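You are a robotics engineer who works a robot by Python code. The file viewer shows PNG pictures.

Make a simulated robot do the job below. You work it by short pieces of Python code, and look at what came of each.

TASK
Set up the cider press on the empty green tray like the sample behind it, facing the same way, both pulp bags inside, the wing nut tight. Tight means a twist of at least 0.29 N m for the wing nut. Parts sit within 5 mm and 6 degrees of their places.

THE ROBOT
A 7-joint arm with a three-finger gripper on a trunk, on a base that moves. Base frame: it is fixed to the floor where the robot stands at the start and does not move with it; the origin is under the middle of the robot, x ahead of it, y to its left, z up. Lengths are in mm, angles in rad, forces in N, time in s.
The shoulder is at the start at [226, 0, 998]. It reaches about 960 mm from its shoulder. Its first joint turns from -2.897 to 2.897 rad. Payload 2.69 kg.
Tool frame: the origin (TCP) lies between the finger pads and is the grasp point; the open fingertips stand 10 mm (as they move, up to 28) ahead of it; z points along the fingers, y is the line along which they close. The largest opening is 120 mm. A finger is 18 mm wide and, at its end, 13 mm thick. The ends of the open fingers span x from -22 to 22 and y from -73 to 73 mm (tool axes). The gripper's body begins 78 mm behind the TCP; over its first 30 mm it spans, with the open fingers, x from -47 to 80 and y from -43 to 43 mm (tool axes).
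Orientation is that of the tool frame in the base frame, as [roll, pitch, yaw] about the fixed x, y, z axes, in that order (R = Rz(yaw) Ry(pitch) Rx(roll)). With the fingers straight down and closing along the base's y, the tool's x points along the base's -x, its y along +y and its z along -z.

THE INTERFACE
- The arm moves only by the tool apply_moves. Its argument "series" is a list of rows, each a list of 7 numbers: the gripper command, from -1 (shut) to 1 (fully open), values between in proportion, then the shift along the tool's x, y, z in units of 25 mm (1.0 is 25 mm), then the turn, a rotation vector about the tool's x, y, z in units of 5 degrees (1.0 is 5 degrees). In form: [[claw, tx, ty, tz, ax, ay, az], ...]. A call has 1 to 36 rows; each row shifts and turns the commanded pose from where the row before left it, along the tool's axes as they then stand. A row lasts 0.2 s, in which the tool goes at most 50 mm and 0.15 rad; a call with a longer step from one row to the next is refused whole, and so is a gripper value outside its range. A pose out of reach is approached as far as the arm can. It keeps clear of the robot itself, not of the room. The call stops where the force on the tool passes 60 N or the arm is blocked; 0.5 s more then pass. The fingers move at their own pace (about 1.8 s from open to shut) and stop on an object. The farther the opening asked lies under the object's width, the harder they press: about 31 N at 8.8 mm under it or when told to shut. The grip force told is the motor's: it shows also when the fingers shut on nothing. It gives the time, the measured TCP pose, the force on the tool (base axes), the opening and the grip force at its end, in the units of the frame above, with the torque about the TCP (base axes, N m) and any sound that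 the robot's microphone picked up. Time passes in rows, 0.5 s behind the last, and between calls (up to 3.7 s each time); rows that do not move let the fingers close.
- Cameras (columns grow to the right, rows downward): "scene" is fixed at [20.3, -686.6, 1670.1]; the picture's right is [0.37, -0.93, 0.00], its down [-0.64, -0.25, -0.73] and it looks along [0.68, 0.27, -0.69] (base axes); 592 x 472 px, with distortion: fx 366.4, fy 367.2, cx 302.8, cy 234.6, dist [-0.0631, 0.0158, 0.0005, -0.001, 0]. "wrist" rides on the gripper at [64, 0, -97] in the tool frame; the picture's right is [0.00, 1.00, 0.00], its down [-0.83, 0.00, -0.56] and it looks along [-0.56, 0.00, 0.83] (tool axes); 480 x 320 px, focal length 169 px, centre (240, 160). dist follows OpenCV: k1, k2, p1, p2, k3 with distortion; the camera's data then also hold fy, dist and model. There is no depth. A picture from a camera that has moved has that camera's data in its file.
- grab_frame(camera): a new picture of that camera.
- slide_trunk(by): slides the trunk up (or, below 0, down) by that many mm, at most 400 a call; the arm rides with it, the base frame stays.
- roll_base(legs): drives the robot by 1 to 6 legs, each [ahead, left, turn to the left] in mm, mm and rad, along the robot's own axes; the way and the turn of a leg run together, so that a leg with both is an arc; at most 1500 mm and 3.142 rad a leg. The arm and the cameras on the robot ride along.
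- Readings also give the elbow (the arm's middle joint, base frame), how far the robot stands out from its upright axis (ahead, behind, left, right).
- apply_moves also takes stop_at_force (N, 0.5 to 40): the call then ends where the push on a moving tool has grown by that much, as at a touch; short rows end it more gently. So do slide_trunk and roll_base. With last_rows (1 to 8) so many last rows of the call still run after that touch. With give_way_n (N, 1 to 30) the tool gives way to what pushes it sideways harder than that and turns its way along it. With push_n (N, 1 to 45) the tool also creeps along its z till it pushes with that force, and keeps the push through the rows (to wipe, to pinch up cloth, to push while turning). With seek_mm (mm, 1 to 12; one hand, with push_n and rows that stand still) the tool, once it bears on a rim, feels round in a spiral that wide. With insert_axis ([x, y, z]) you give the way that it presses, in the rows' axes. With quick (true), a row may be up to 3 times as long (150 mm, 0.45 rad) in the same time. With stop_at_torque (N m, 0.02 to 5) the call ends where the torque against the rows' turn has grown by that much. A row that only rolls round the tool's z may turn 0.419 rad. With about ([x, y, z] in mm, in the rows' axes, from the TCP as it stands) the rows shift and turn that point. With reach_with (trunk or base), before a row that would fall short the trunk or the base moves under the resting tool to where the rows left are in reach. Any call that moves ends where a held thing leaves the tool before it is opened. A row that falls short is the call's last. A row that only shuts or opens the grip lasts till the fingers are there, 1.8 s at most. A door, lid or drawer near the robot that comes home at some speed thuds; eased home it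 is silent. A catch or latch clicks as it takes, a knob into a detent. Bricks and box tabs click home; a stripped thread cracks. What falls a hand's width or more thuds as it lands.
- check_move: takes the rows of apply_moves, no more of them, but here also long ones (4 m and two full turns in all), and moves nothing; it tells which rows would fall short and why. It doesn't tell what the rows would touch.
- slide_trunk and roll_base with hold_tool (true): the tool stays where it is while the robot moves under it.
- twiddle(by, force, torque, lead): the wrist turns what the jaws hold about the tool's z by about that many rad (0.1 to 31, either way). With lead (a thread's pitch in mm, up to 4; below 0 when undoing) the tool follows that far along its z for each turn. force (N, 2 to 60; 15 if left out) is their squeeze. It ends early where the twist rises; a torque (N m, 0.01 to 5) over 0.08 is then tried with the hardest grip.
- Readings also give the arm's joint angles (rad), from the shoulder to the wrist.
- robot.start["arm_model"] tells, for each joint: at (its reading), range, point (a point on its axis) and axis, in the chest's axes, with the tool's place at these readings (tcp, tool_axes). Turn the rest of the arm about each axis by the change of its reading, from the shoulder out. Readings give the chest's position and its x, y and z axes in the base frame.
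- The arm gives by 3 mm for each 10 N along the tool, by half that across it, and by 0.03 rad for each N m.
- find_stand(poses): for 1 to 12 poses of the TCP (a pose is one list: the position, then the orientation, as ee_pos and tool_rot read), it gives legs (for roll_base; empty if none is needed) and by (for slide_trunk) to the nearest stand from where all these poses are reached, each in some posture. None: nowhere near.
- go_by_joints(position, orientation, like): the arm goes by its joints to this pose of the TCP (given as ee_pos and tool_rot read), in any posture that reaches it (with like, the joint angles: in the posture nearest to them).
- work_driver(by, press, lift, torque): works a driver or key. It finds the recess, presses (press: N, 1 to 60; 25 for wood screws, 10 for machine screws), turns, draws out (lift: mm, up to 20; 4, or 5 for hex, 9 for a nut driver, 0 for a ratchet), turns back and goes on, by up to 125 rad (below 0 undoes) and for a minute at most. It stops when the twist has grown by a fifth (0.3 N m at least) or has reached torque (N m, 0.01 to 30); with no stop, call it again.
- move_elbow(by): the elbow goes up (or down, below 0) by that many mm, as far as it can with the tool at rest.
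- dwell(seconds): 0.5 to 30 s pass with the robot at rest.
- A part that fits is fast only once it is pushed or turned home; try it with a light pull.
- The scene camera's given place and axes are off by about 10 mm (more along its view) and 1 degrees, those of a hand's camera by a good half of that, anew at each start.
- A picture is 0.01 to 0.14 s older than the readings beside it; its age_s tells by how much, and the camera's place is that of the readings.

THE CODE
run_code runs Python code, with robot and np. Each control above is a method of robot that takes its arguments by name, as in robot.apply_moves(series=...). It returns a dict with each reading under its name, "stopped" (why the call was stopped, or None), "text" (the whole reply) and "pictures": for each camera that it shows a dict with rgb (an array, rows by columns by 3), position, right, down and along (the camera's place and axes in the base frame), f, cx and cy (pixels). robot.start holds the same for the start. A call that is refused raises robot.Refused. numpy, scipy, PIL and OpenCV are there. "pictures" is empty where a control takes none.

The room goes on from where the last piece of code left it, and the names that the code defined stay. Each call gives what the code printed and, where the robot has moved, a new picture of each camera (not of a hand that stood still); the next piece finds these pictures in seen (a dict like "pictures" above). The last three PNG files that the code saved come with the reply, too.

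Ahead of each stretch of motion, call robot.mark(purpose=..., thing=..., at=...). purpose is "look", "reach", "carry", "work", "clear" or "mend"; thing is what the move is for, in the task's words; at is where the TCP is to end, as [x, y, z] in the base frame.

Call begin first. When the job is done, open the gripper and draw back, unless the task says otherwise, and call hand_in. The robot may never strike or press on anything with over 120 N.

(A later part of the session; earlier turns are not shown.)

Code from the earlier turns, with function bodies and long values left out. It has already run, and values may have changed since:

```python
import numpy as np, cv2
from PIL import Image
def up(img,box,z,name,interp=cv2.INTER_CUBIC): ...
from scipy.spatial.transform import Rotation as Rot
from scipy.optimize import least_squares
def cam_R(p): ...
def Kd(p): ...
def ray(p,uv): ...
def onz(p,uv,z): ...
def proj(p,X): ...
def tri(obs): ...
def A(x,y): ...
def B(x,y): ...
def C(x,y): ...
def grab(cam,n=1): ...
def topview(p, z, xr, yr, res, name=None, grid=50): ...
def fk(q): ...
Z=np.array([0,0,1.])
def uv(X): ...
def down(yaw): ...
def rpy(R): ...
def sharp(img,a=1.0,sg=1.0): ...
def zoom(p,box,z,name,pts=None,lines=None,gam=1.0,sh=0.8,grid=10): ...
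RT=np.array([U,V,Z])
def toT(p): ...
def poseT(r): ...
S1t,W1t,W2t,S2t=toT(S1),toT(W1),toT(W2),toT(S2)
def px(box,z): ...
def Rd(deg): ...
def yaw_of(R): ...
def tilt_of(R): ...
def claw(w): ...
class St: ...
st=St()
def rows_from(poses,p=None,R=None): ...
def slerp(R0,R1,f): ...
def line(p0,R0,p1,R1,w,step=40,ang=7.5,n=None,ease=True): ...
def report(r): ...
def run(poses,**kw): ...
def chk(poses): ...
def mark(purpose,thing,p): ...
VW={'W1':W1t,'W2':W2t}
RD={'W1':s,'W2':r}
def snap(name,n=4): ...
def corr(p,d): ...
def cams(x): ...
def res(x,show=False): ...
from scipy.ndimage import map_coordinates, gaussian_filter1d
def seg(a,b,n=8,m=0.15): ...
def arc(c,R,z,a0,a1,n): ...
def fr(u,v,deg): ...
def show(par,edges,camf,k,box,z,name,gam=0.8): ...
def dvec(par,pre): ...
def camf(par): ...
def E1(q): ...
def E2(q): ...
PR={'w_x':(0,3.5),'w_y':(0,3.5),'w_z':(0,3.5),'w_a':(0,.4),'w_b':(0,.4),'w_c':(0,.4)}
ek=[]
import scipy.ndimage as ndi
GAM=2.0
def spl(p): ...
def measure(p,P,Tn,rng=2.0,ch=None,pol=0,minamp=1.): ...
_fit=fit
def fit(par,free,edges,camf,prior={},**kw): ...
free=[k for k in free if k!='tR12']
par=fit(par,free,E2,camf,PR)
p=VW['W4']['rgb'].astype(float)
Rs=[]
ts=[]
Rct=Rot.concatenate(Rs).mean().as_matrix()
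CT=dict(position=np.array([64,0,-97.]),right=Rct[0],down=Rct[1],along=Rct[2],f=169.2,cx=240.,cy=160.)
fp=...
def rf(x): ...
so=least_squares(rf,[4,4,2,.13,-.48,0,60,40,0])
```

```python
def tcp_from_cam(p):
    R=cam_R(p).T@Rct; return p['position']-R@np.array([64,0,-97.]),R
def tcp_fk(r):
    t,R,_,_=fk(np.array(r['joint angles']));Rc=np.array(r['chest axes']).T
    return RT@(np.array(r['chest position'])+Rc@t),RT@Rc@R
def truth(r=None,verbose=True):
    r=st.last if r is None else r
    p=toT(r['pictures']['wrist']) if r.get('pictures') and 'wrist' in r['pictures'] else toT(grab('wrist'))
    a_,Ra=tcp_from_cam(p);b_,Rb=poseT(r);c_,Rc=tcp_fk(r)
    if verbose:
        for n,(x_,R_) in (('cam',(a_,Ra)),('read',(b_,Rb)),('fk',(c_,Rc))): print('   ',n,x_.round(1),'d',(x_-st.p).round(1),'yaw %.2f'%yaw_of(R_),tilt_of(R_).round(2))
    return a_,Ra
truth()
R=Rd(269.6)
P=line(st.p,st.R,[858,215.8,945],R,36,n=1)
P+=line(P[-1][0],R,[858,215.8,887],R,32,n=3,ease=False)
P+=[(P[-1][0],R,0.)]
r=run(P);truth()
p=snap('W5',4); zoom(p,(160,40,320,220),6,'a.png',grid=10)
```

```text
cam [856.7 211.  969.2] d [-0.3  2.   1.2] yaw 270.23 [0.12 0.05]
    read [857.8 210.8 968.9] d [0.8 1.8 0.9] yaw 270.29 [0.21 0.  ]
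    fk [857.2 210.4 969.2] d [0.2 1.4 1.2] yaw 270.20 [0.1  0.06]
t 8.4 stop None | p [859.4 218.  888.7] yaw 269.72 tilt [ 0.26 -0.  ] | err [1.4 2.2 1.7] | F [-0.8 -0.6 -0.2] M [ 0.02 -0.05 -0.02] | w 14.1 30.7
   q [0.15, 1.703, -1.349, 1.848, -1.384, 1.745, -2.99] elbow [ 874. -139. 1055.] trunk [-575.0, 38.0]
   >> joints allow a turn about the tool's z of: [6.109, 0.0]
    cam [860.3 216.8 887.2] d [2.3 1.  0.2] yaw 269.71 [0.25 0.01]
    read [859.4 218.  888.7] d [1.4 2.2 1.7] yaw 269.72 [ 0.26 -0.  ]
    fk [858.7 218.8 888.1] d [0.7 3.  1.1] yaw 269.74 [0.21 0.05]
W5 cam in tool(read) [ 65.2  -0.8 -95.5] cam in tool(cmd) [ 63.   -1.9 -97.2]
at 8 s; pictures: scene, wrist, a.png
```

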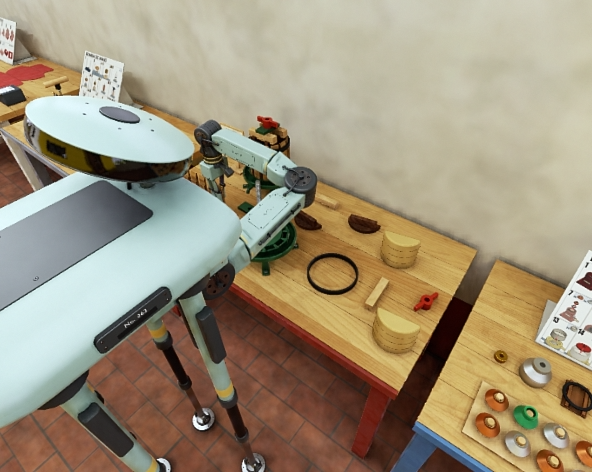

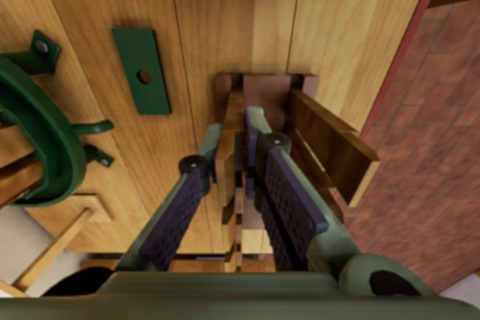

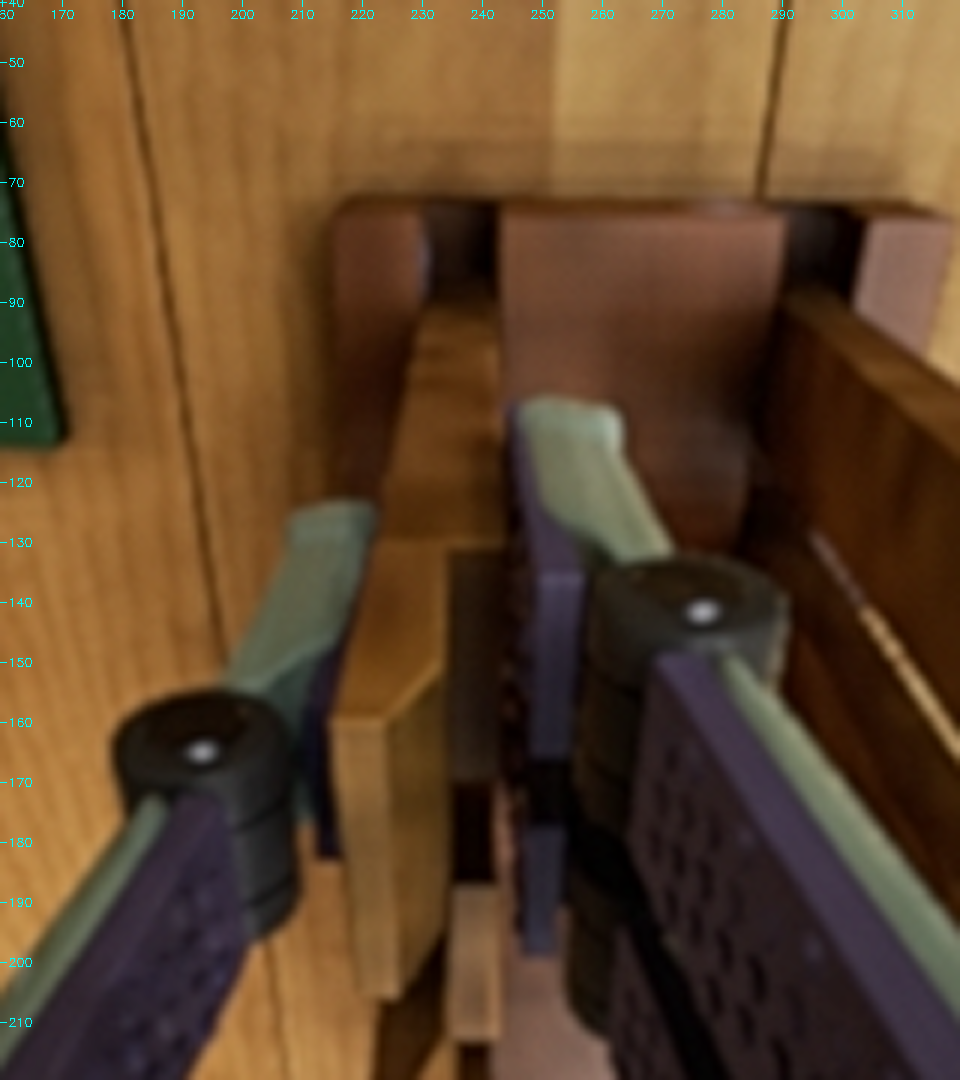

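```python
def meas(r=None):
    r=st.last if r is None else r
    p=toT(r['pictures']['wrist']) if r.get('pictures') and 'wrist' in r['pictures'] else toT(grab('wrist'))
    e=[tcp_from_cam(p),poseT(r),tcp_fk(r)]
    return np.mean([x[0] for x in e],0),Rot.from_matrix(np.array([x[1] for x in e])).mean().as_matrix()
def report(r):
    p,R=meas(r); st.mp,st.mR=p,R
    print('t',r['time'],'stop',r['stopped'],'| p',p.round(1),'yaw %.2f'%yaw_of(R),'tilt',tilt_of(R).round(2),'| err',(p-st.p).round(1),np.degrees(Rot.from_matrix(R@st.R.T).as_rotvec()).round(2),'| F',(RT@np.array(r['contact_force'])).round(1),'M',(RT@np.array(r['moment'])).round(2),'| w',r['grip_width'],r['grip_force'])
    print('   q',r['joint angles'],'elbow',(RT@np.array(r['elbow'])).round(0),'trunk',r['trunk travel left (down, up)'])
    known=('time','ee_pos','tool_rot','contact_force','moment','grip_width','grip_force','joint angles','elbow','trunk travel','robot x','stands out','chest','joints allow')
    for l in r['text'].split('\n'):
        if not l.startswith(known): print('   >>',l)
def adopt(f=0.6):
    st.p=st.p+f*(st.mp-st.p); st.R=slerp(st.R,st.mR,f)
def path(wps,step=42,ang=8.2,rad=30,p0=None,R0=None,w0=None,Rfun=None,ease=(True,True)):
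    """wps: list of (pos, yaw_deg (unwrapped), width). Rounded corners; tool upright unless Rfun"""
    Q=[np.r_[wp[0],wp[1],wp[2],(wp[3] if len(wp)>3 else 0)] for wp in wps];Q=np.array(Q,float)
    dense=[Q[0]]
    for i in range(1,len(Q)):
        if i<len(Q)-1:
            l0=np.linalg.norm((Q[i]-Q[i-1])[:3]);l1=np.linalg.norm((Q[i+1]-Q[i])[:3]);rr=rad[i-1] if hasattr(rad,'__len__') else rad
            a_=Q[i]+(Q[i-1]-Q[i])*min(.5,rr/max(l0,1e-6));b_=Q[i]+(Q[i+1]-Q[i])*min(.5,rr/max(l1,1e-6))
            dense+=[a_]+[(1-t)**2*a_+2*t*(1-t)*Q[i]+t*t*b_ for t in np.linspace(0,1,12)[1:]]
        else: dense.append(Q[i])
    D=np.array(dense);dd=np.diff(D,axis=0)
    cost=np.maximum(np.linalg.norm(dd[:,:3],axis=1)/step,np.hypot(dd[:,3],dd[:,5])/ang)+1e-9;cum=np.r_[0,np.cumsum(cost)]
    ex=.5*ease[0]+.5*ease[1];n=max(1,int(np.ceil(cum[-1]+ex)));wts=np.ones(n)
    if n>=3:
        if ease[0]: wts[0]=.5
        if ease[1]: wts[-1]=.5
    ss=np.cumsum(wts)/wts.sum()*cum[-1];out=[]
    for s_ in ss:
        q=np.array([np.interp(s_,cum,D[:,j]) for j in range(6)])
        out.append((q[:3],Rd(q[3]) if Rfun is None else Rfun(q[3],q[5]),q[4]))
    return out
report(st.last); st.p=st.p+np.array([0.9,1.9,1.1]); st.R=slerp(st.R,st.mR,.7)
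TC=np.array([842.,2.0]);TA=-0.25;RP=76.3
def pocket(phi,z,R=RP,t=0):
    a_=np.radians(phi+TA);return np.array([TC[0]+R*np.cos(a_)-t*np.sin(a_),TC[1]+R*np.sin(a_)+t*np.cos(a_),z])
g=st.p.copy();y0=yaw_of(st.R)
P=path([(g,y0,0),(g+[0,0,97],y0,0),([872,170,987],y0-25,0),(pocket(0,987)+[0,25,0],100,0),(pocket(0,972),90+TA,0)],rad=[45,30,20])
print(len(P));chk(P)
mark('carry','first stave',pocket(0,938))
r=run(P)
p=snap('W6',6); zoom(p,(170,30,310,160),8,'a.png',grid=10,gam=.7)
```

```text
t 8.4 stop None | p [859.5 217.9 888. ] yaw 269.72 tilt [0.24 0.02] | err [1.5 2.1 1. ] [ 0.02 -0.24  0.12] | F [-0.8 -0.6 -0.2] M [ 0.02 -0.05 -0.02] | w 14.1 30.7
   q [0.15, 1.703, -1.349, 1.848, -1.384, 1.745, -2.99] elbow [ 874. -139. 1055.] trunk [-575.0, 38.0]
25
every row is in reach
t 14.0 stop None | p [918.4   0.3 972.4] yaw 89.58 tilt [-0.19  0.01] | err [ 0.1 -1.4  0.4] [ 0.    0.19 -0.17] | F [ 0.  -0.5 -0.4] M [ 0.02 -0.04 -0.02] | w 14.1 30.8
   q [0.791, 1.986, -1.271, 1.937, -1.072, 1.679, -0.337] elbow [ 768. -324. 1153.] trunk [-575.0, 38.0]
W6 cam in tool(read) [ 64.4   1.1 -98. ] cam in tool(cmd) [ 62.7   1.4 -97.8]
at 14 s; pictures: scene, wrist, a.png
```

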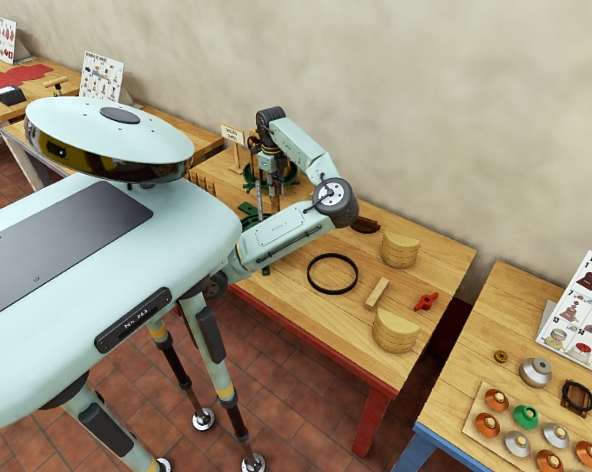

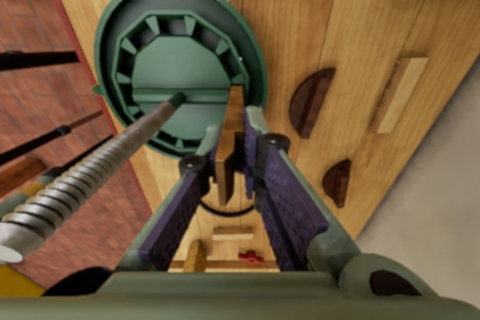

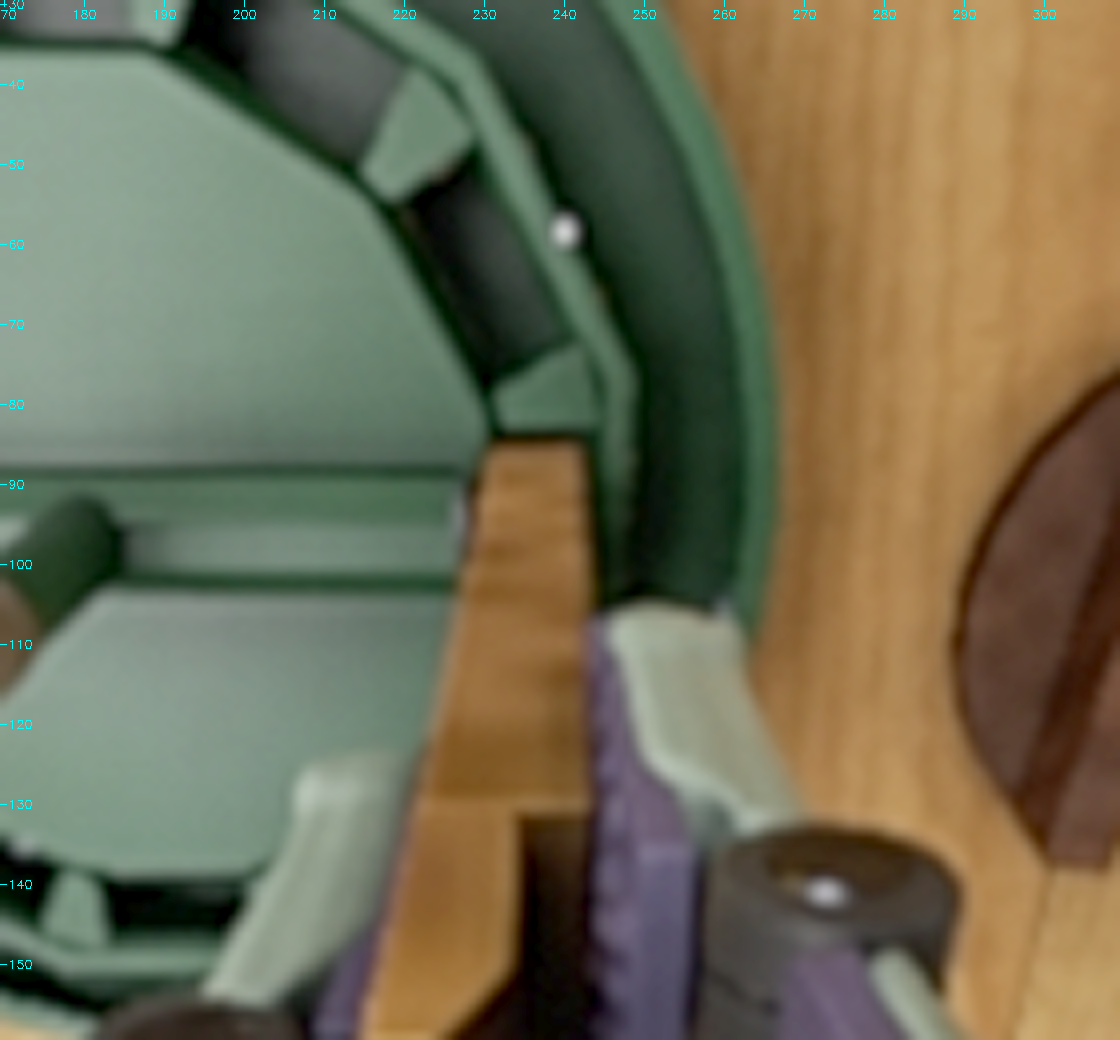

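```python
def recam(k,r):
    # camera pose from the mean of the three pose readings
    p=VW[k];e=[tcp_from_cam(p),poseT(r),tcp_fk(r)]
    t_=np.mean([x[0] for x in e],0);R_=Rot.from_matrix(np.array([x[1] for x in e])).mean().as_matrix()
    p['position']=t_+R_@np.array([64,0,-97.]);p['right'],p['down'],p['along']=Rct@R_.T;p['tp'],p['tR']=t_,R_
for k in ('W1','W2','W3','W4','W5','W6'):
    if 'tp' not in VW[k]: recam(k,RD[k])
def snap(name,n=4):
    p=toT(grab('wrist',n)); VW[name]=p; RD[name]=st.last; recam(name,st.last); return p
def tray_edges(q,k,angs,which='iolr',n=3):
    E=[]
    for an in angs:
        F=fr(q['tu'],q['tv'],an+q['ta']);z=q['tz'];Ri,Ro,w=q['tRi'],q['tRo'],q['tw']
        for nm,a_,b_ in (('i',(Ri,-w),(Ri,w)),('o',(Ro,-w),(Ro,w)),('l',(Ri,w),(Ro,w)),('r',(Ri,-w),(Ro,-w))):
            if nm in which: E.append((k,'%d%s'%(an,nm),seg(F(*a_,z),F(*b_,z),n,.3),dict(ch=[.3,.5,.2],pol=0)))
    return E
def E3(q):
    E=E2(q);T=(q['tu'],q['tv'])
    E+=tray_edges(q,'W6',[30,60,90,120,150,180])+tray_edges(q,'W6',[0],'l')+tray_edges(q,'W6',[270,300],'iol')
    E.append(('W6','rim',arc(T,q['rimR'],q['rimz'],-10,65,16),dict(ch=[1,0,0])))
    E.append(('W6','rim',arc(T,q['rimR'],q['rimz'],120,170,10),dict(ch=[1,0,0])))
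    E.append(('W6','sp',arc(T,q['sR'],q['sz'],-90,90,10),dict(ch=[0,0,1])))
    return E
par['views']=['W1','W2','W3','W4','W5','W6','S1']
def addview(k):
    if k not in par['views']: par['views'].append(k)
    ks=[]
    for c_ in 'xyz': PR['e_'+k+c_]=(0,.5);ks.append('e_'+k+c_)
    for c_ in 'abc': PR['e_'+k+c_]=(0,.05);ks.append('e_'+k+c_)
    for kk in ks: par[kk]=0.
    return ks
ek=sum([addview(k) for k in ('W2','W3','W4','W6')],[])
free=[k for k in free if not k.startswith('e_')]+ek
par=fit(par,free,E3,camf,PR)
print({k:round(float(par[k]),2) for k in ek})
show(par,E3,camf,'W6',(0,0,290,270),4,'a.png')
zoom(VW['W6'],(200,70,270,215),8,'b.png',gam=.7)
print(corr(CT,dvec(par,'w_'))['position'])
```

```text
w_x=3.42(0.42)  w_y=5.51(2.13)  w_z=2.32(3.16)  w_a=0.09(0.05)  w_b=-0.58(0.15)  w_c=0.19(0.21)  zt=742.09(4.36)  pu=973.47(1.17)  pv=191.55(0.99)  pa=-0.52(0.40)  pL=48.37(0.60)  pW=22.05(0.85)  pz=756.60(4.92)  tu=843.66(0.55)  tv=1.57(0.50)  ta=-0.07(0.25)  tz=821.32(3.85)  tRi=66.58(0.28)  tRo=86.65(0.35)  tw=16.11(0.08)  rimR=119.11(0.47)  rimz=812.79(3.84)  kv=187.09(0.64)  ka=-0.33(0.29)  kz=773.78(4.12)  kW=59.26(0.72)  kL=289.23(1.72)  sz=1040.20(3.76)  sR=6.03(0.11)  stw=15.13(0.11)  stt=14.25(0.28)  stz=921.78(3.84)  shz=888.99(3.90)  bu0=865.79(0.65)  bv0=217.42(0.76)  fu0=795.41(0.67)  fv0=218.06(0.77)  bu1=866.02(0.81)  bv1=264.28(1.03)  fu1=795.31(0.84)  fv1=264.31(0.99)  bu2=865.93(1.00)  bv2=310.56(1.29)  fu2=795.25(1.02)  fv2=310.76(1.22)
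edges 172 off: ['W2/0i:-0.50', 'W2/0o:0.46', 'W2/30o:0.40', 'W2/60o:0.44', 'W2/150l:-0.52', 'W2/240i:-0.41', 'W2/300o:0.40', 'W2/300l:none', 'W3/0i:-0.92', 'W3/30o:0.41', 'W4/rkf:0.42', 'W2/rkr:-0.34', 'W4/b0sl:-0.46', 'W2/b0sr:-0.50', 'W6/30i:0.33', 'W6/60i:0.43', 'W6/90i:0.31', 'W6/90r:-0.32', 'W6/120i:0.50', 'W6/120o:-0.34', 'W6/150o:-0.35', 'W6/180i:-0.48', 'W6/270i:-0.70', 'W6/300o:-0.45', 'W6/300l:0.68']
{'e_W2x': 0.22, 'e_W2y': 0.85, 'e_W2z': -0.23, 'e_W2a': 0.01, 'e_W2b': -0.0, 'e_W2c': -0.0, 'e_W3x': 0.13, 'e_W3y': -0.14, 'e_W3z': 0.21, 'e_W3a': 0.04, 'e_W3b': 0.05, 'e_W3c': -0.04, 'e_W4x': -0.06, 'e_W4y': -0.03, 'e_W4z': -0.53, 'e_W4a': -0.0, 'e_W4b': -0.01, 'e_W4c': 0.02, 'e_W6x': -0.25, 'e_W6y': -0.22, 'e_W6z': 0.78, 'e_W6a': -0.07, 'e_W6b': -0.03, 'e_W6c': 0.02}
[ 58.143   3.445 -98.138]
at 14 s; pictures: a.png, b.png
```

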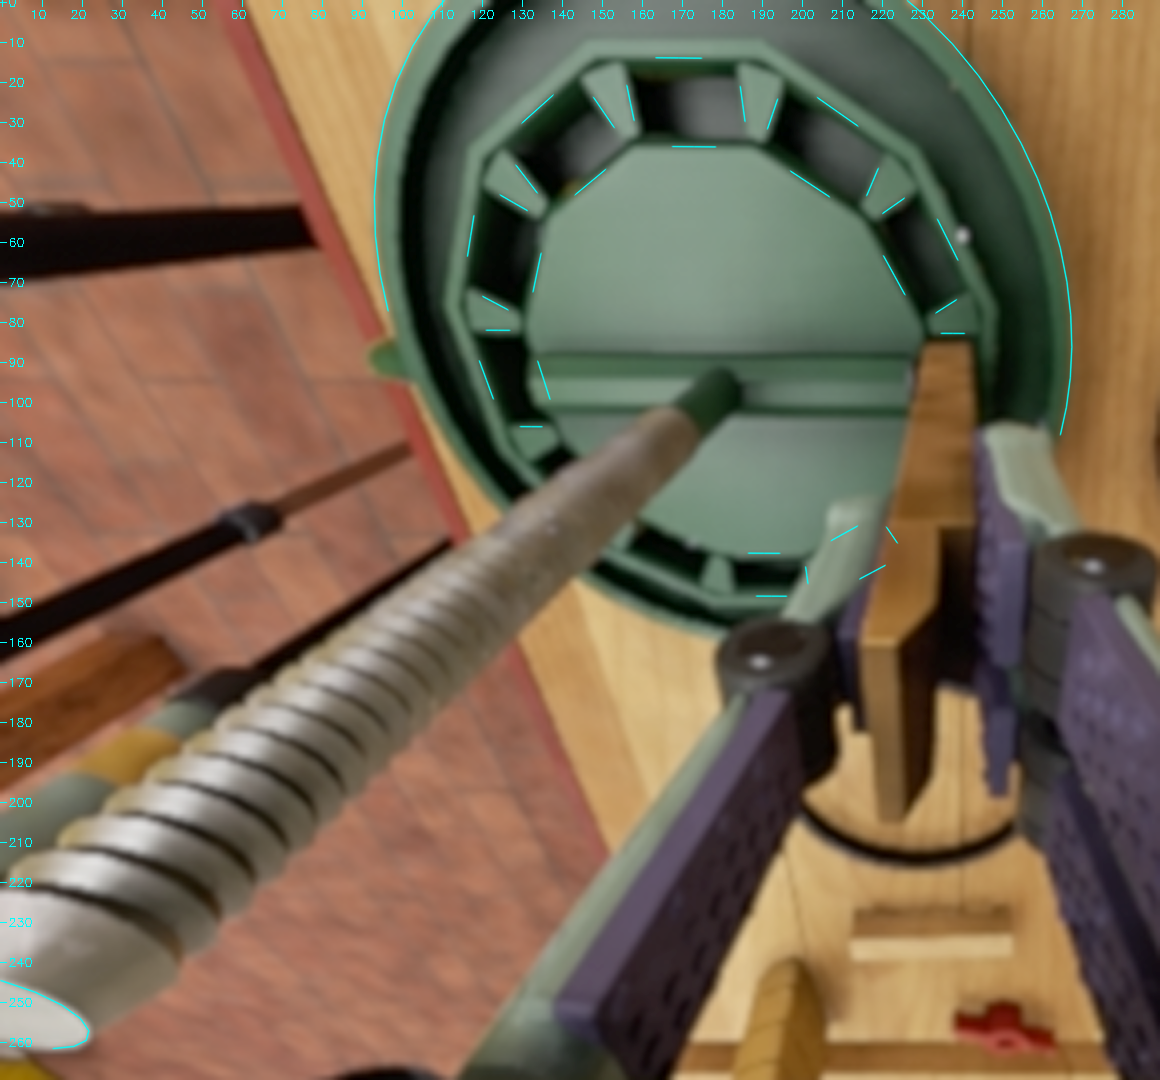

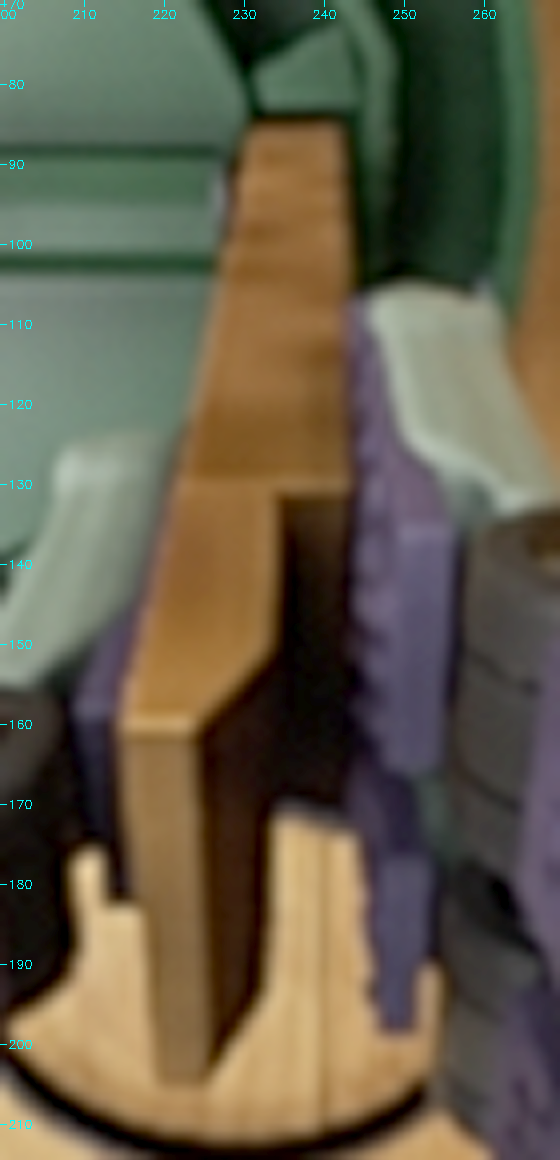

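```python
i1=zoom(VW['W5'],(210,65,320,135),10,None,gam=.45,sh=0)
i2=zoom(VW['W6'],(210,65,320,135),10,None,gam=.6,sh=0)
Image.fromarray(np.vstack([i1,i2])).save('a.png')
for k in ('W5','W6'):
    im=VW[k]['rgb'].astype(float)
    print(k,'col236 R',im[78:96,235:238,0].mean(1).round(0))
im=VW['W6']['rgb'].astype(float)
for row in (87,92,100,110,120,127,135,145): print(row,im[row,214:248,0].astype(int))
```

```text
W5 col236 R [39. 35. 32. 30. 28. 27. 27. 27. 27. 29. 33. 36. 43. 52. 61. 71. 80. 87.]
W6 col236 R [ 52.  52.  52.  54.  50.  35.  23.  49.  85. 105. 110. 111. 115. 121. 124. 124. 122. 120.]
87 [ 47  48  47  46  46  45  44  43  43  42  41  41  42  42  41  44  60  85 100 105 106 106 104 104 104 105 103  90  61  29  15  22  30  33]
92 [ 50  49  48  47  46  45  44  44  43  43  43  45  53  59  51  70 108 128 132 131 129 127 124 120 117 114 110  99  72  38  13   9  13  13]
100 [ 73  71  69  68  67  65  63  61  60  59  59  61  63  68  84 101 105 104 105 107 109 112 114 116 118 119 120 117  98  65  28   9   7   6]
110 [ 77  75  72  71  70  69  67  67  66  66  70  86 108 120 123 123 124 124 124 124 125 124 124 123 121 119 118 112  99  87  80  87 110 132]
120 [ 83  81  80  78  76  74  73  73  78  91 107 111 109 109 111 111 112 111 111 110 110 108 106 101  94  88  84  81  73  62  60  63  70  76]
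127 [122 115 108 101  90  79  71  71  85 101 103  99  97  95  96  96  95  97  98 100 101 102 102  99  96  92  91  88  81  65  53  56  61  69]
135 [100  96  90  82  76  75  87 102 109 112 114 115 116 118 118 118 117 119 120 110  79  44  31  30  31  34  37  39  37  27  30  43  50  54]
145 [ 73  65  62  74  96 111 115 114 112 111 112 114 116 119 120 119 117 117 111  91  56  21   6   5   7   8  11  13  12  17  38  58  68  73]
at 14 s; pictures: a.png
```

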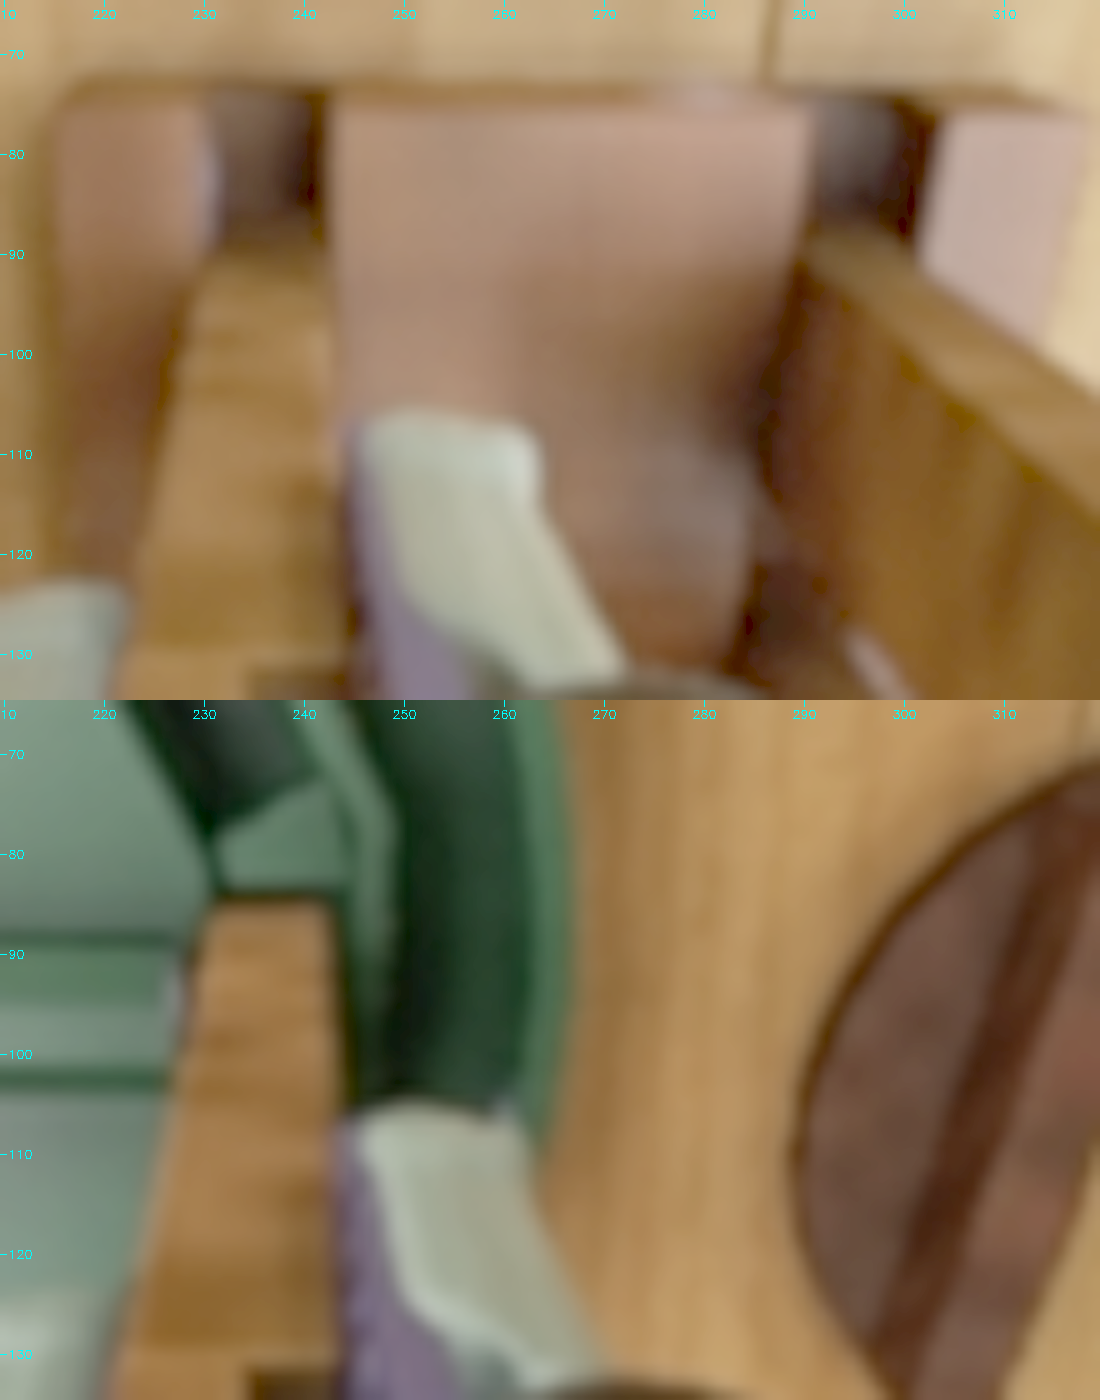

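```python
WD=dvec(par,'w_');CTc=corr(CT,WD)
def stave_edges(q):
    # stave in the tool frame: sx,sy at tool z=0 (shoulder about), lean lx, ly (deg), top at zt; sg=+1 shoulder on +y
    k=q['k'];sg=q['sg']
    def F(a,b,c_): # a width, b thickness (outer +), c_ from top
        z=q['zt']+c_; return np.array([q['sx']+a+np.radians(q['lx'])*z,q['sy']+sg*b+np.radians(q['ly'])*z,z-np.radians(q['lx'])*a])
    L=q['L'];h=q['th'];w=q['hw']
    E=[(k,'bot',seg(F(w,-h,L),F(w,h,L),4,.25),dict(ch=[1,0,0])),
       (k,'in',seg(F(w,-h,L-8),F(w,-h,75),8,0),dict(ch=[1,-.6,0])),(k,'out',seg(F(w,h,L-8),F(w,h,75),8,0),dict(ch=[1,-.6,0])),
       (k,'topn',seg(F(w,-h,0),F(w,-h+3.6,0),3,.3),{}),(k,'topf',seg(F(-w,-h,0),F(-w,-h+3.6,0),3,.3),{}),
       (k,'topi',seg(F(w,-h,0),F(-w,-h,0),5,.2),{}),(k,'sh',seg(F(w,1.5,q['sh']),F(w,h,q['sh']),3,.3),{}),
       (k,'ini',seg(F(w,-h,3),F(w,-h,25),4,0),{})]
    return E
def camT(q):
    p=dict(CTc);p['rgb']=VW[q['k']]['rgb'];return {q['k']:p}
def fit_stave(k,sg=1,init=None,name=None,free=('sx','sy','lx','ly','zt')):
    q=dict(k=k,sg=sg,sx=0.,sy=0.,lx=0.,ly=0.,zt=-33.,L=SL,th=7.,hw=15.,sh=SH)
    if init: q.update(init)
    q=fit(q,list(free),stave_edges,camT,{'lx':(0,1.5),'ly':(0,1.)},rngs=(3,2,1.5))
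    if name: show(q,stave_edges,camT,k,(200,70,270,215),7,name,gam=.7)
    z=q['zt']+q['L'];q['foot']=np.array([q['sx']+np.radians(q['lx'])*z,q['sy']+np.radians(q['ly'])*z,z]);return q
SL=170.;SH=32.
q=fit_stave('W6',name='a.png',free=('sx','sy','lx','ly','zt','sh','th'));print(q['foot'])
cs=camf(par);c6=cs['W6']
# foot in the world via this view's fitted camera
Rcw=cam_R(c6).T@cam_R(CTc);foot=c6['position']+Rcw@(q['foot']-CTc['position'])
TC=np.array([par['tu'],par['tv']]);TA=par['ta'];RP=76.6
print('foot',foot,'pocket',pocket(0,par['tz']),'yaw',yaw_of(Rcw),tilt_of(Rcw))
```

```text
sx=0.18(0.19)  sy=-0.16(0.10)  lx=0.45(0.07)  ly=0.42(0.08)  zt=-34.37(0.26)  sh=32.29(0.30)  th=6.72(0.11)
edges 8 off: []
[  1.242   0.822 135.626]
foot [918.619   1.613 835.912] pocket [919.962   1.485 821.32 ] yaw 89.6094207586362 [-0.173  0.079]
at 14 s; pictures: a.png
```

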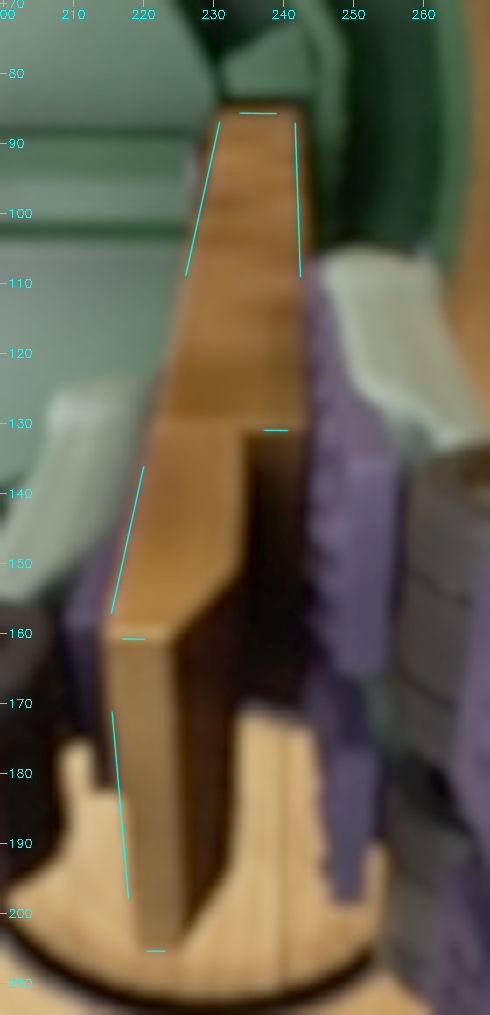

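```python
def run(poses,**kw):
    rows=rows_from(poses)
    r=robot.apply_moves(series=rows,**kw)
    st.p,st.R,st.w=poses[-1][0].copy(),poses[-1][1].copy(),poses[-1][2]; st.last=r
    report(r)
    if r['stopped']: st.p=st.mp.copy()
    return r
def descend(p0,R,w,zs): return [(np.array([p0[0],p0[1],z]),R,w) for z in zs]
d=pocket(0,0)-foot
Rn=Rot.from_euler('z',0.3,degrees=True).as_matrix()@st.R
p0=st.p+[d[0],d[1],0]
P=descend(p0,Rn,0,[967,962]+list(np.arange(959,922,-3.)))
r=run(P,stop_at_force=5)
p=snap('W7',6); zoom(p,(170,30,310,160),8,'a.png',grid=10,gam=.7)
```

```text
t 16.9 stop stopped in row 12: the force on the tool changed by as much as was asked; the commanded pose now lies on the row's line, as far along as the tool got | p [919.6   0.7 939.4] yaw 89.70 tilt [-0.09  0.06] | err [-0.  -0.8 16.4] [ 0.06  0.09 -0.35] | F [-0.1  0.1  1.2] M [-0.01 -0.    0.01] | w 14.1 31.5
   q [0.792, 1.95, -1.325, 1.983, -1.124, 1.63, -0.325] elbow [ 775. -329. 1140.] trunk [-575.0, 39.0]
   >> stopped in row 12: the force on the tool changed by as much as was asked; the commanded pose now lies on the row's line, as far along as the tool got
at 17 s; pictures: scene, wrist, a.png
```

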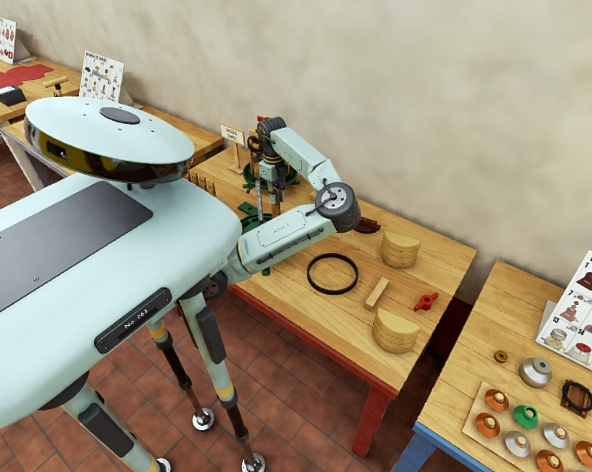

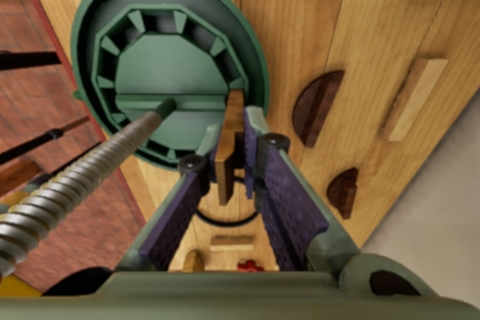

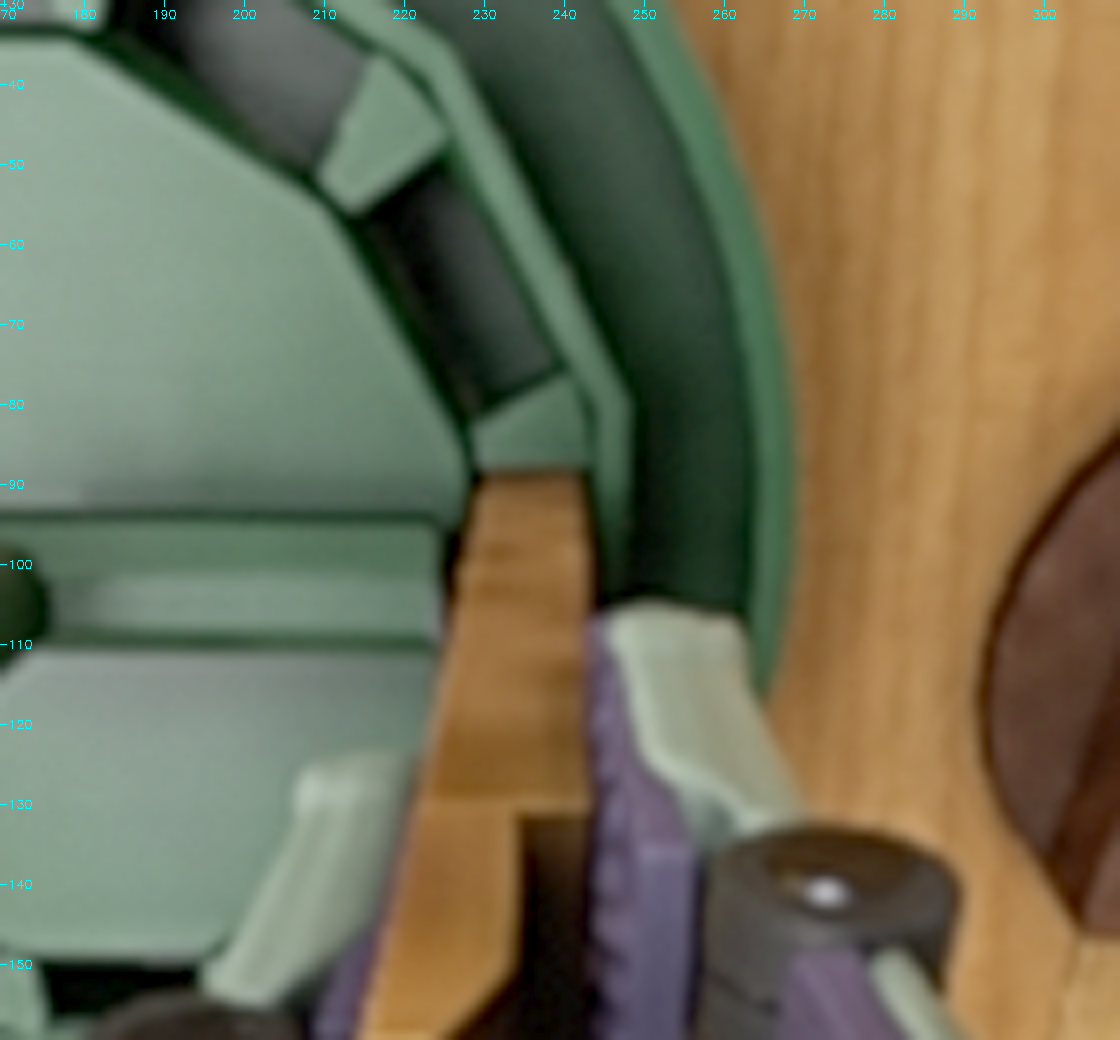

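```python
def unwrap(y,ref): return y+360*np.round((ref-y)/360)
st.yaw=89.9
def release_and_fetch(tgt,yaw,via=None,name='next stave',wopen=30,grip=True,zup=1016):
    g=st.p.copy();y0=unwrap(yaw_of(st.R),st.yaw);tgt=np.array(tgt,float)
    mark('clear','stave in the tray',[g[0],g[1],zup])
    up_=np.array([g[0],g[1],zup+14]);pre=np.array([tgt[0],tgt[1],975.])
    wps=[(g,y0,wopen),(up_,y0,wopen)]+[(np.array(v[0],float),v[1],wopen) for v in (via or [])]+[(pre,yaw,wopen),(tgt,yaw,wopen)]
    P=[(g,st.R,wopen)]+path(wps,rad=[14]+[40]*len(via or [])+[18])
    if grip: P+=[(tgt,Rd(yaw),0.)]
    o=robot.check_move(series=rows_from(P[:36]))
    if 'every row is in reach' not in o['text']: print(o['text']);return None
    mark('reach',name,tgt)
    print(len(P),'rows')
    if len(P)>36: run(P[:len(P)//2]);P=P[len(P)//2:]
    r=run(P);st.yaw=yaw;return r
r=release_and_fetch([859,264.3,888],269.7,via=[([885,150,1025],195)],name='second stave')
p=snap('W8',4); zoom(p,(140,0,340,220),5,'a.png',grid=10)
up(grab('scene',2)['rgb'],(180,110,340,290),5,'b.png')
```

```text
29 rows
t 24.4 stop None | p [858.3 265.1 888.6] yaw 269.42 tilt [-0.27 -0.2 ] | err [-0.7  0.8  0.6] [-0.2   0.27 -0.28] | F [-0.2  0.   0.6] M [-0.    0.04  0.04] | w 14.1 30.8
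   q [0.019, 1.738, -1.395, 1.709, -1.374, 1.723, -2.993] elbow [ 876.  -89. 1062.] trunk [-575.0, 39.0]
at 24 s; pictures: scene, wrist, a.png, b.png
```

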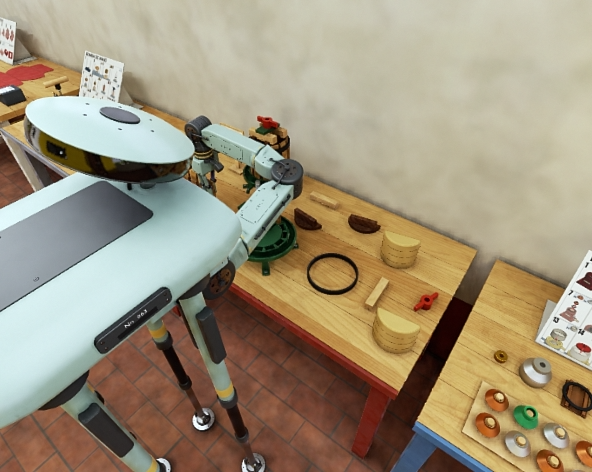

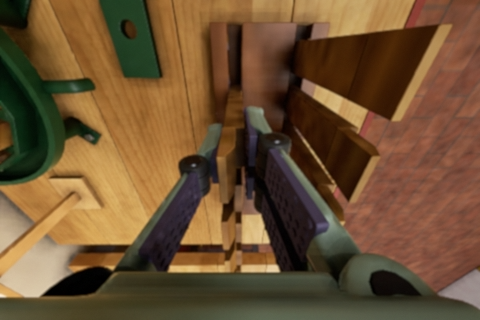

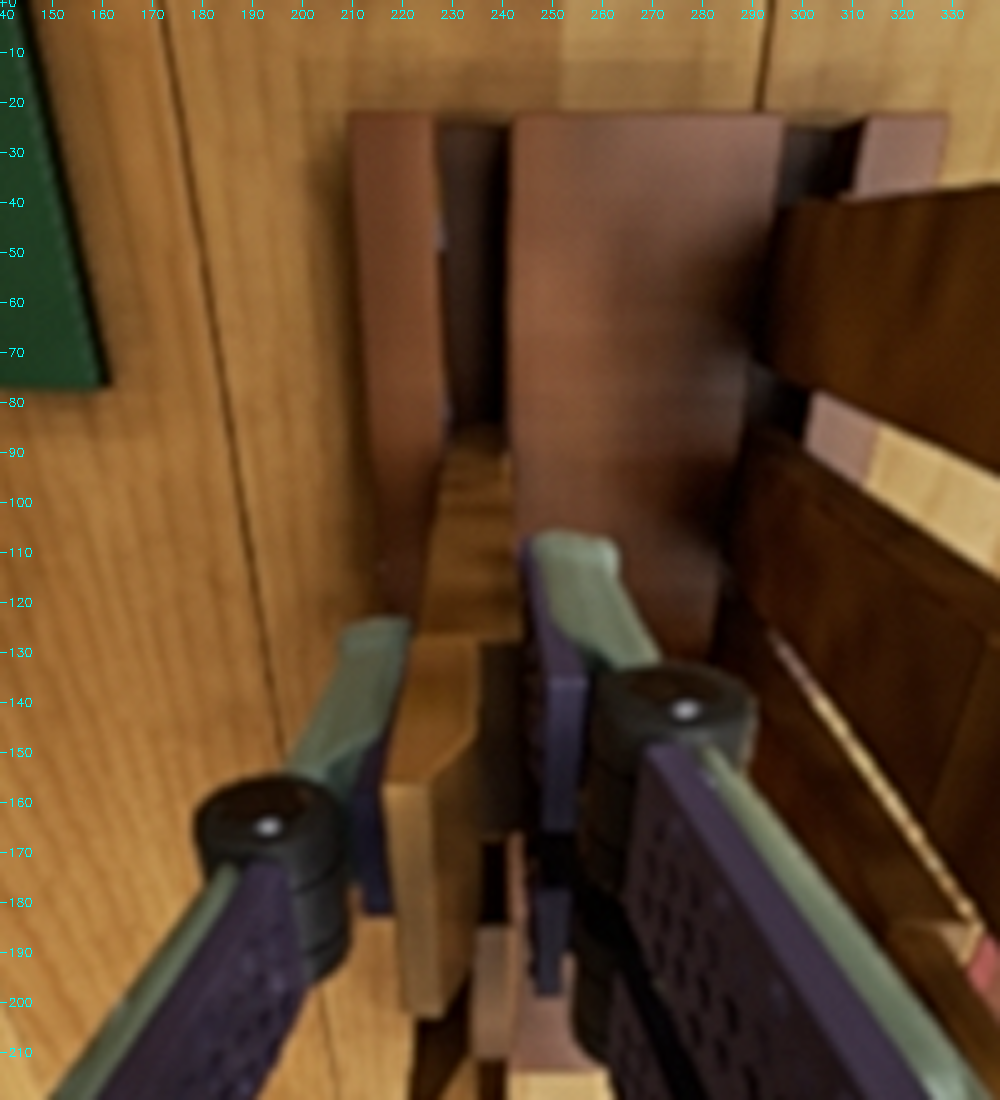

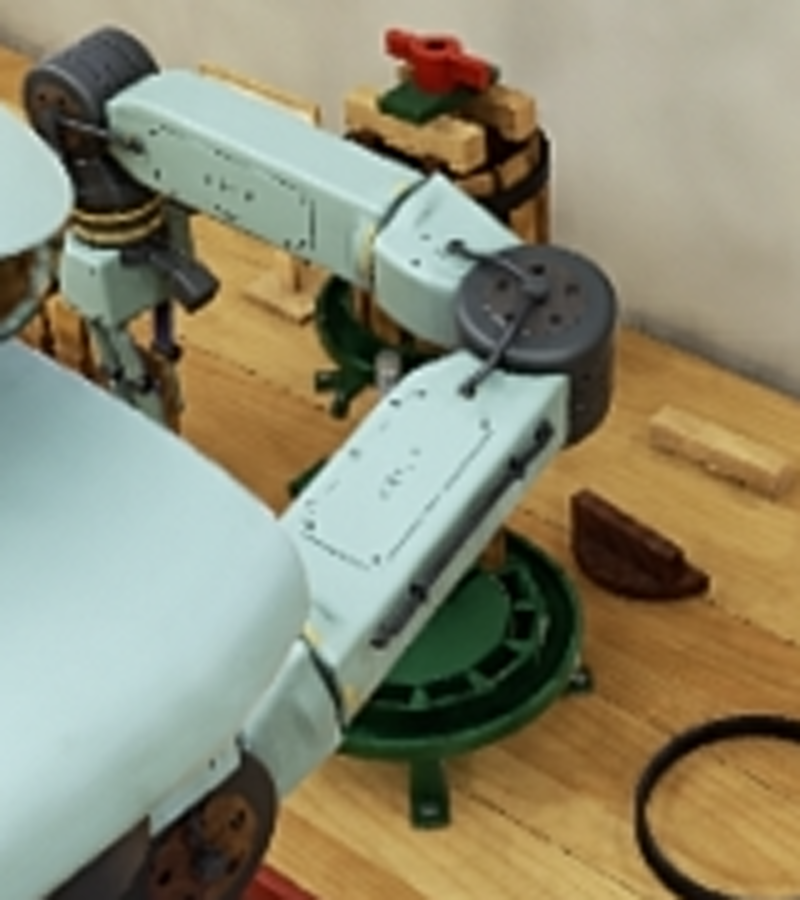

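```python
def armpts(r):
    t,R,pts,axs=fk(np.array(r['joint angles']));Rc=np.array(r['chest axes']).T
    return np.array([RT@(np.array(r['chest position'])+Rc@p_) for p_ in pts]),np.array([RT@Rc@a_ for a_ in axs])
def swivel(r):
    pts,_=armpts(r);S_,E_,W_=pts[1],pts[3],pts[5];n=(W_-S_)/np.linalg.norm(W_-S_);e=E_-S_-n*((E_-S_)@n);upv=Z-n*n[2];upv/=np.linalg.norm(upv);side=np.cross(n,upv)
    return np.degrees(np.arctan2(e@upv,e@side)),np.linalg.norm(e)
for k in RD: print(k,np.round(swivel(RD[k]),1),RD[k]['joint angles'])
pts,axs=armpts(st.last);print(pts,axs)
Sx=toT(grab('scene',4));Sx=corr(Sx,dvec(par,'s_'))
sp=np.array([TC[0],TC[1],1040.])
zoom(Sx,(180,105,320,230),8,'a.png',pts=[pts[3],pts[4],pts[5],pts[2],sp],lines=[np.array([pts[1],pts[2],pts[3],pts[4],pts[5],pts[6]])],sh=.3)
a_,b_=pts[4],pts[5];d_=(b_-a_)/np.linalg.norm(b_-a_);print('spindle top from forearm axis',(sp-a_)-d_*((sp-a_)@d_),(sp-a_)@d_)
```

```text
W1 [  2.1 255.7] [0.578, 2.056, -0.934, 1.766, -0.904, 2.011, -1.635]
W2 [  2.1 255.7] [0.578, 2.056, -0.934, 1.766, -0.904, 2.011, -1.635]
W3 [  0.8 265.6] [0.33, 1.955, -1.03, 1.845, -1.018, 1.939, -2.162]
W4 [ -3.  255.4] [0.136, 1.794, -1.211, 1.763, -1.272, 1.869, -3.014]
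W5 [ -1.6 266. ] [0.15, 1.703, -1.349, 1.848, -1.384, 1.745, -2.99]
W6 [ 11.6 276.6] [0.791, 1.986, -1.271, 1.937, -1.072, 1.679, -0.337]
W7 [ 11.7 281.9] [0.792, 1.95, -1.325, 1.983, -1.124, 1.63, -0.325]
W8 [  0.7 248.3] [0.019, 1.738, -1.395, 1.709, -1.374, 1.723, -2.993]
[[ 518.35  -114.065 1098.   ]
 [ 518.35  -114.065  998.   ]
 [ 624.83  -117.23  1015.979]
 [ 873.163  -89.975 1064.009]
 [ 892.003   26.606 1087.692]
 [ 858.918  266.479 1123.986]
 [ 858.593  266.196 1053.987]] [[ 0.     0.    -1.   ]
 [-0.03  -1.     0.   ]
 [ 0.986 -0.03   0.166]
 [-0.169 -0.17   0.971]
 [-0.135  0.98   0.148]
 [-0.991 -0.138  0.005]
 [-0.004 -0.004 -1.   ]]
spindle top from forearm axis [-51.728  -0.481 -43.977] -25.063089724835965
at 24 s; pictures: a.png
```

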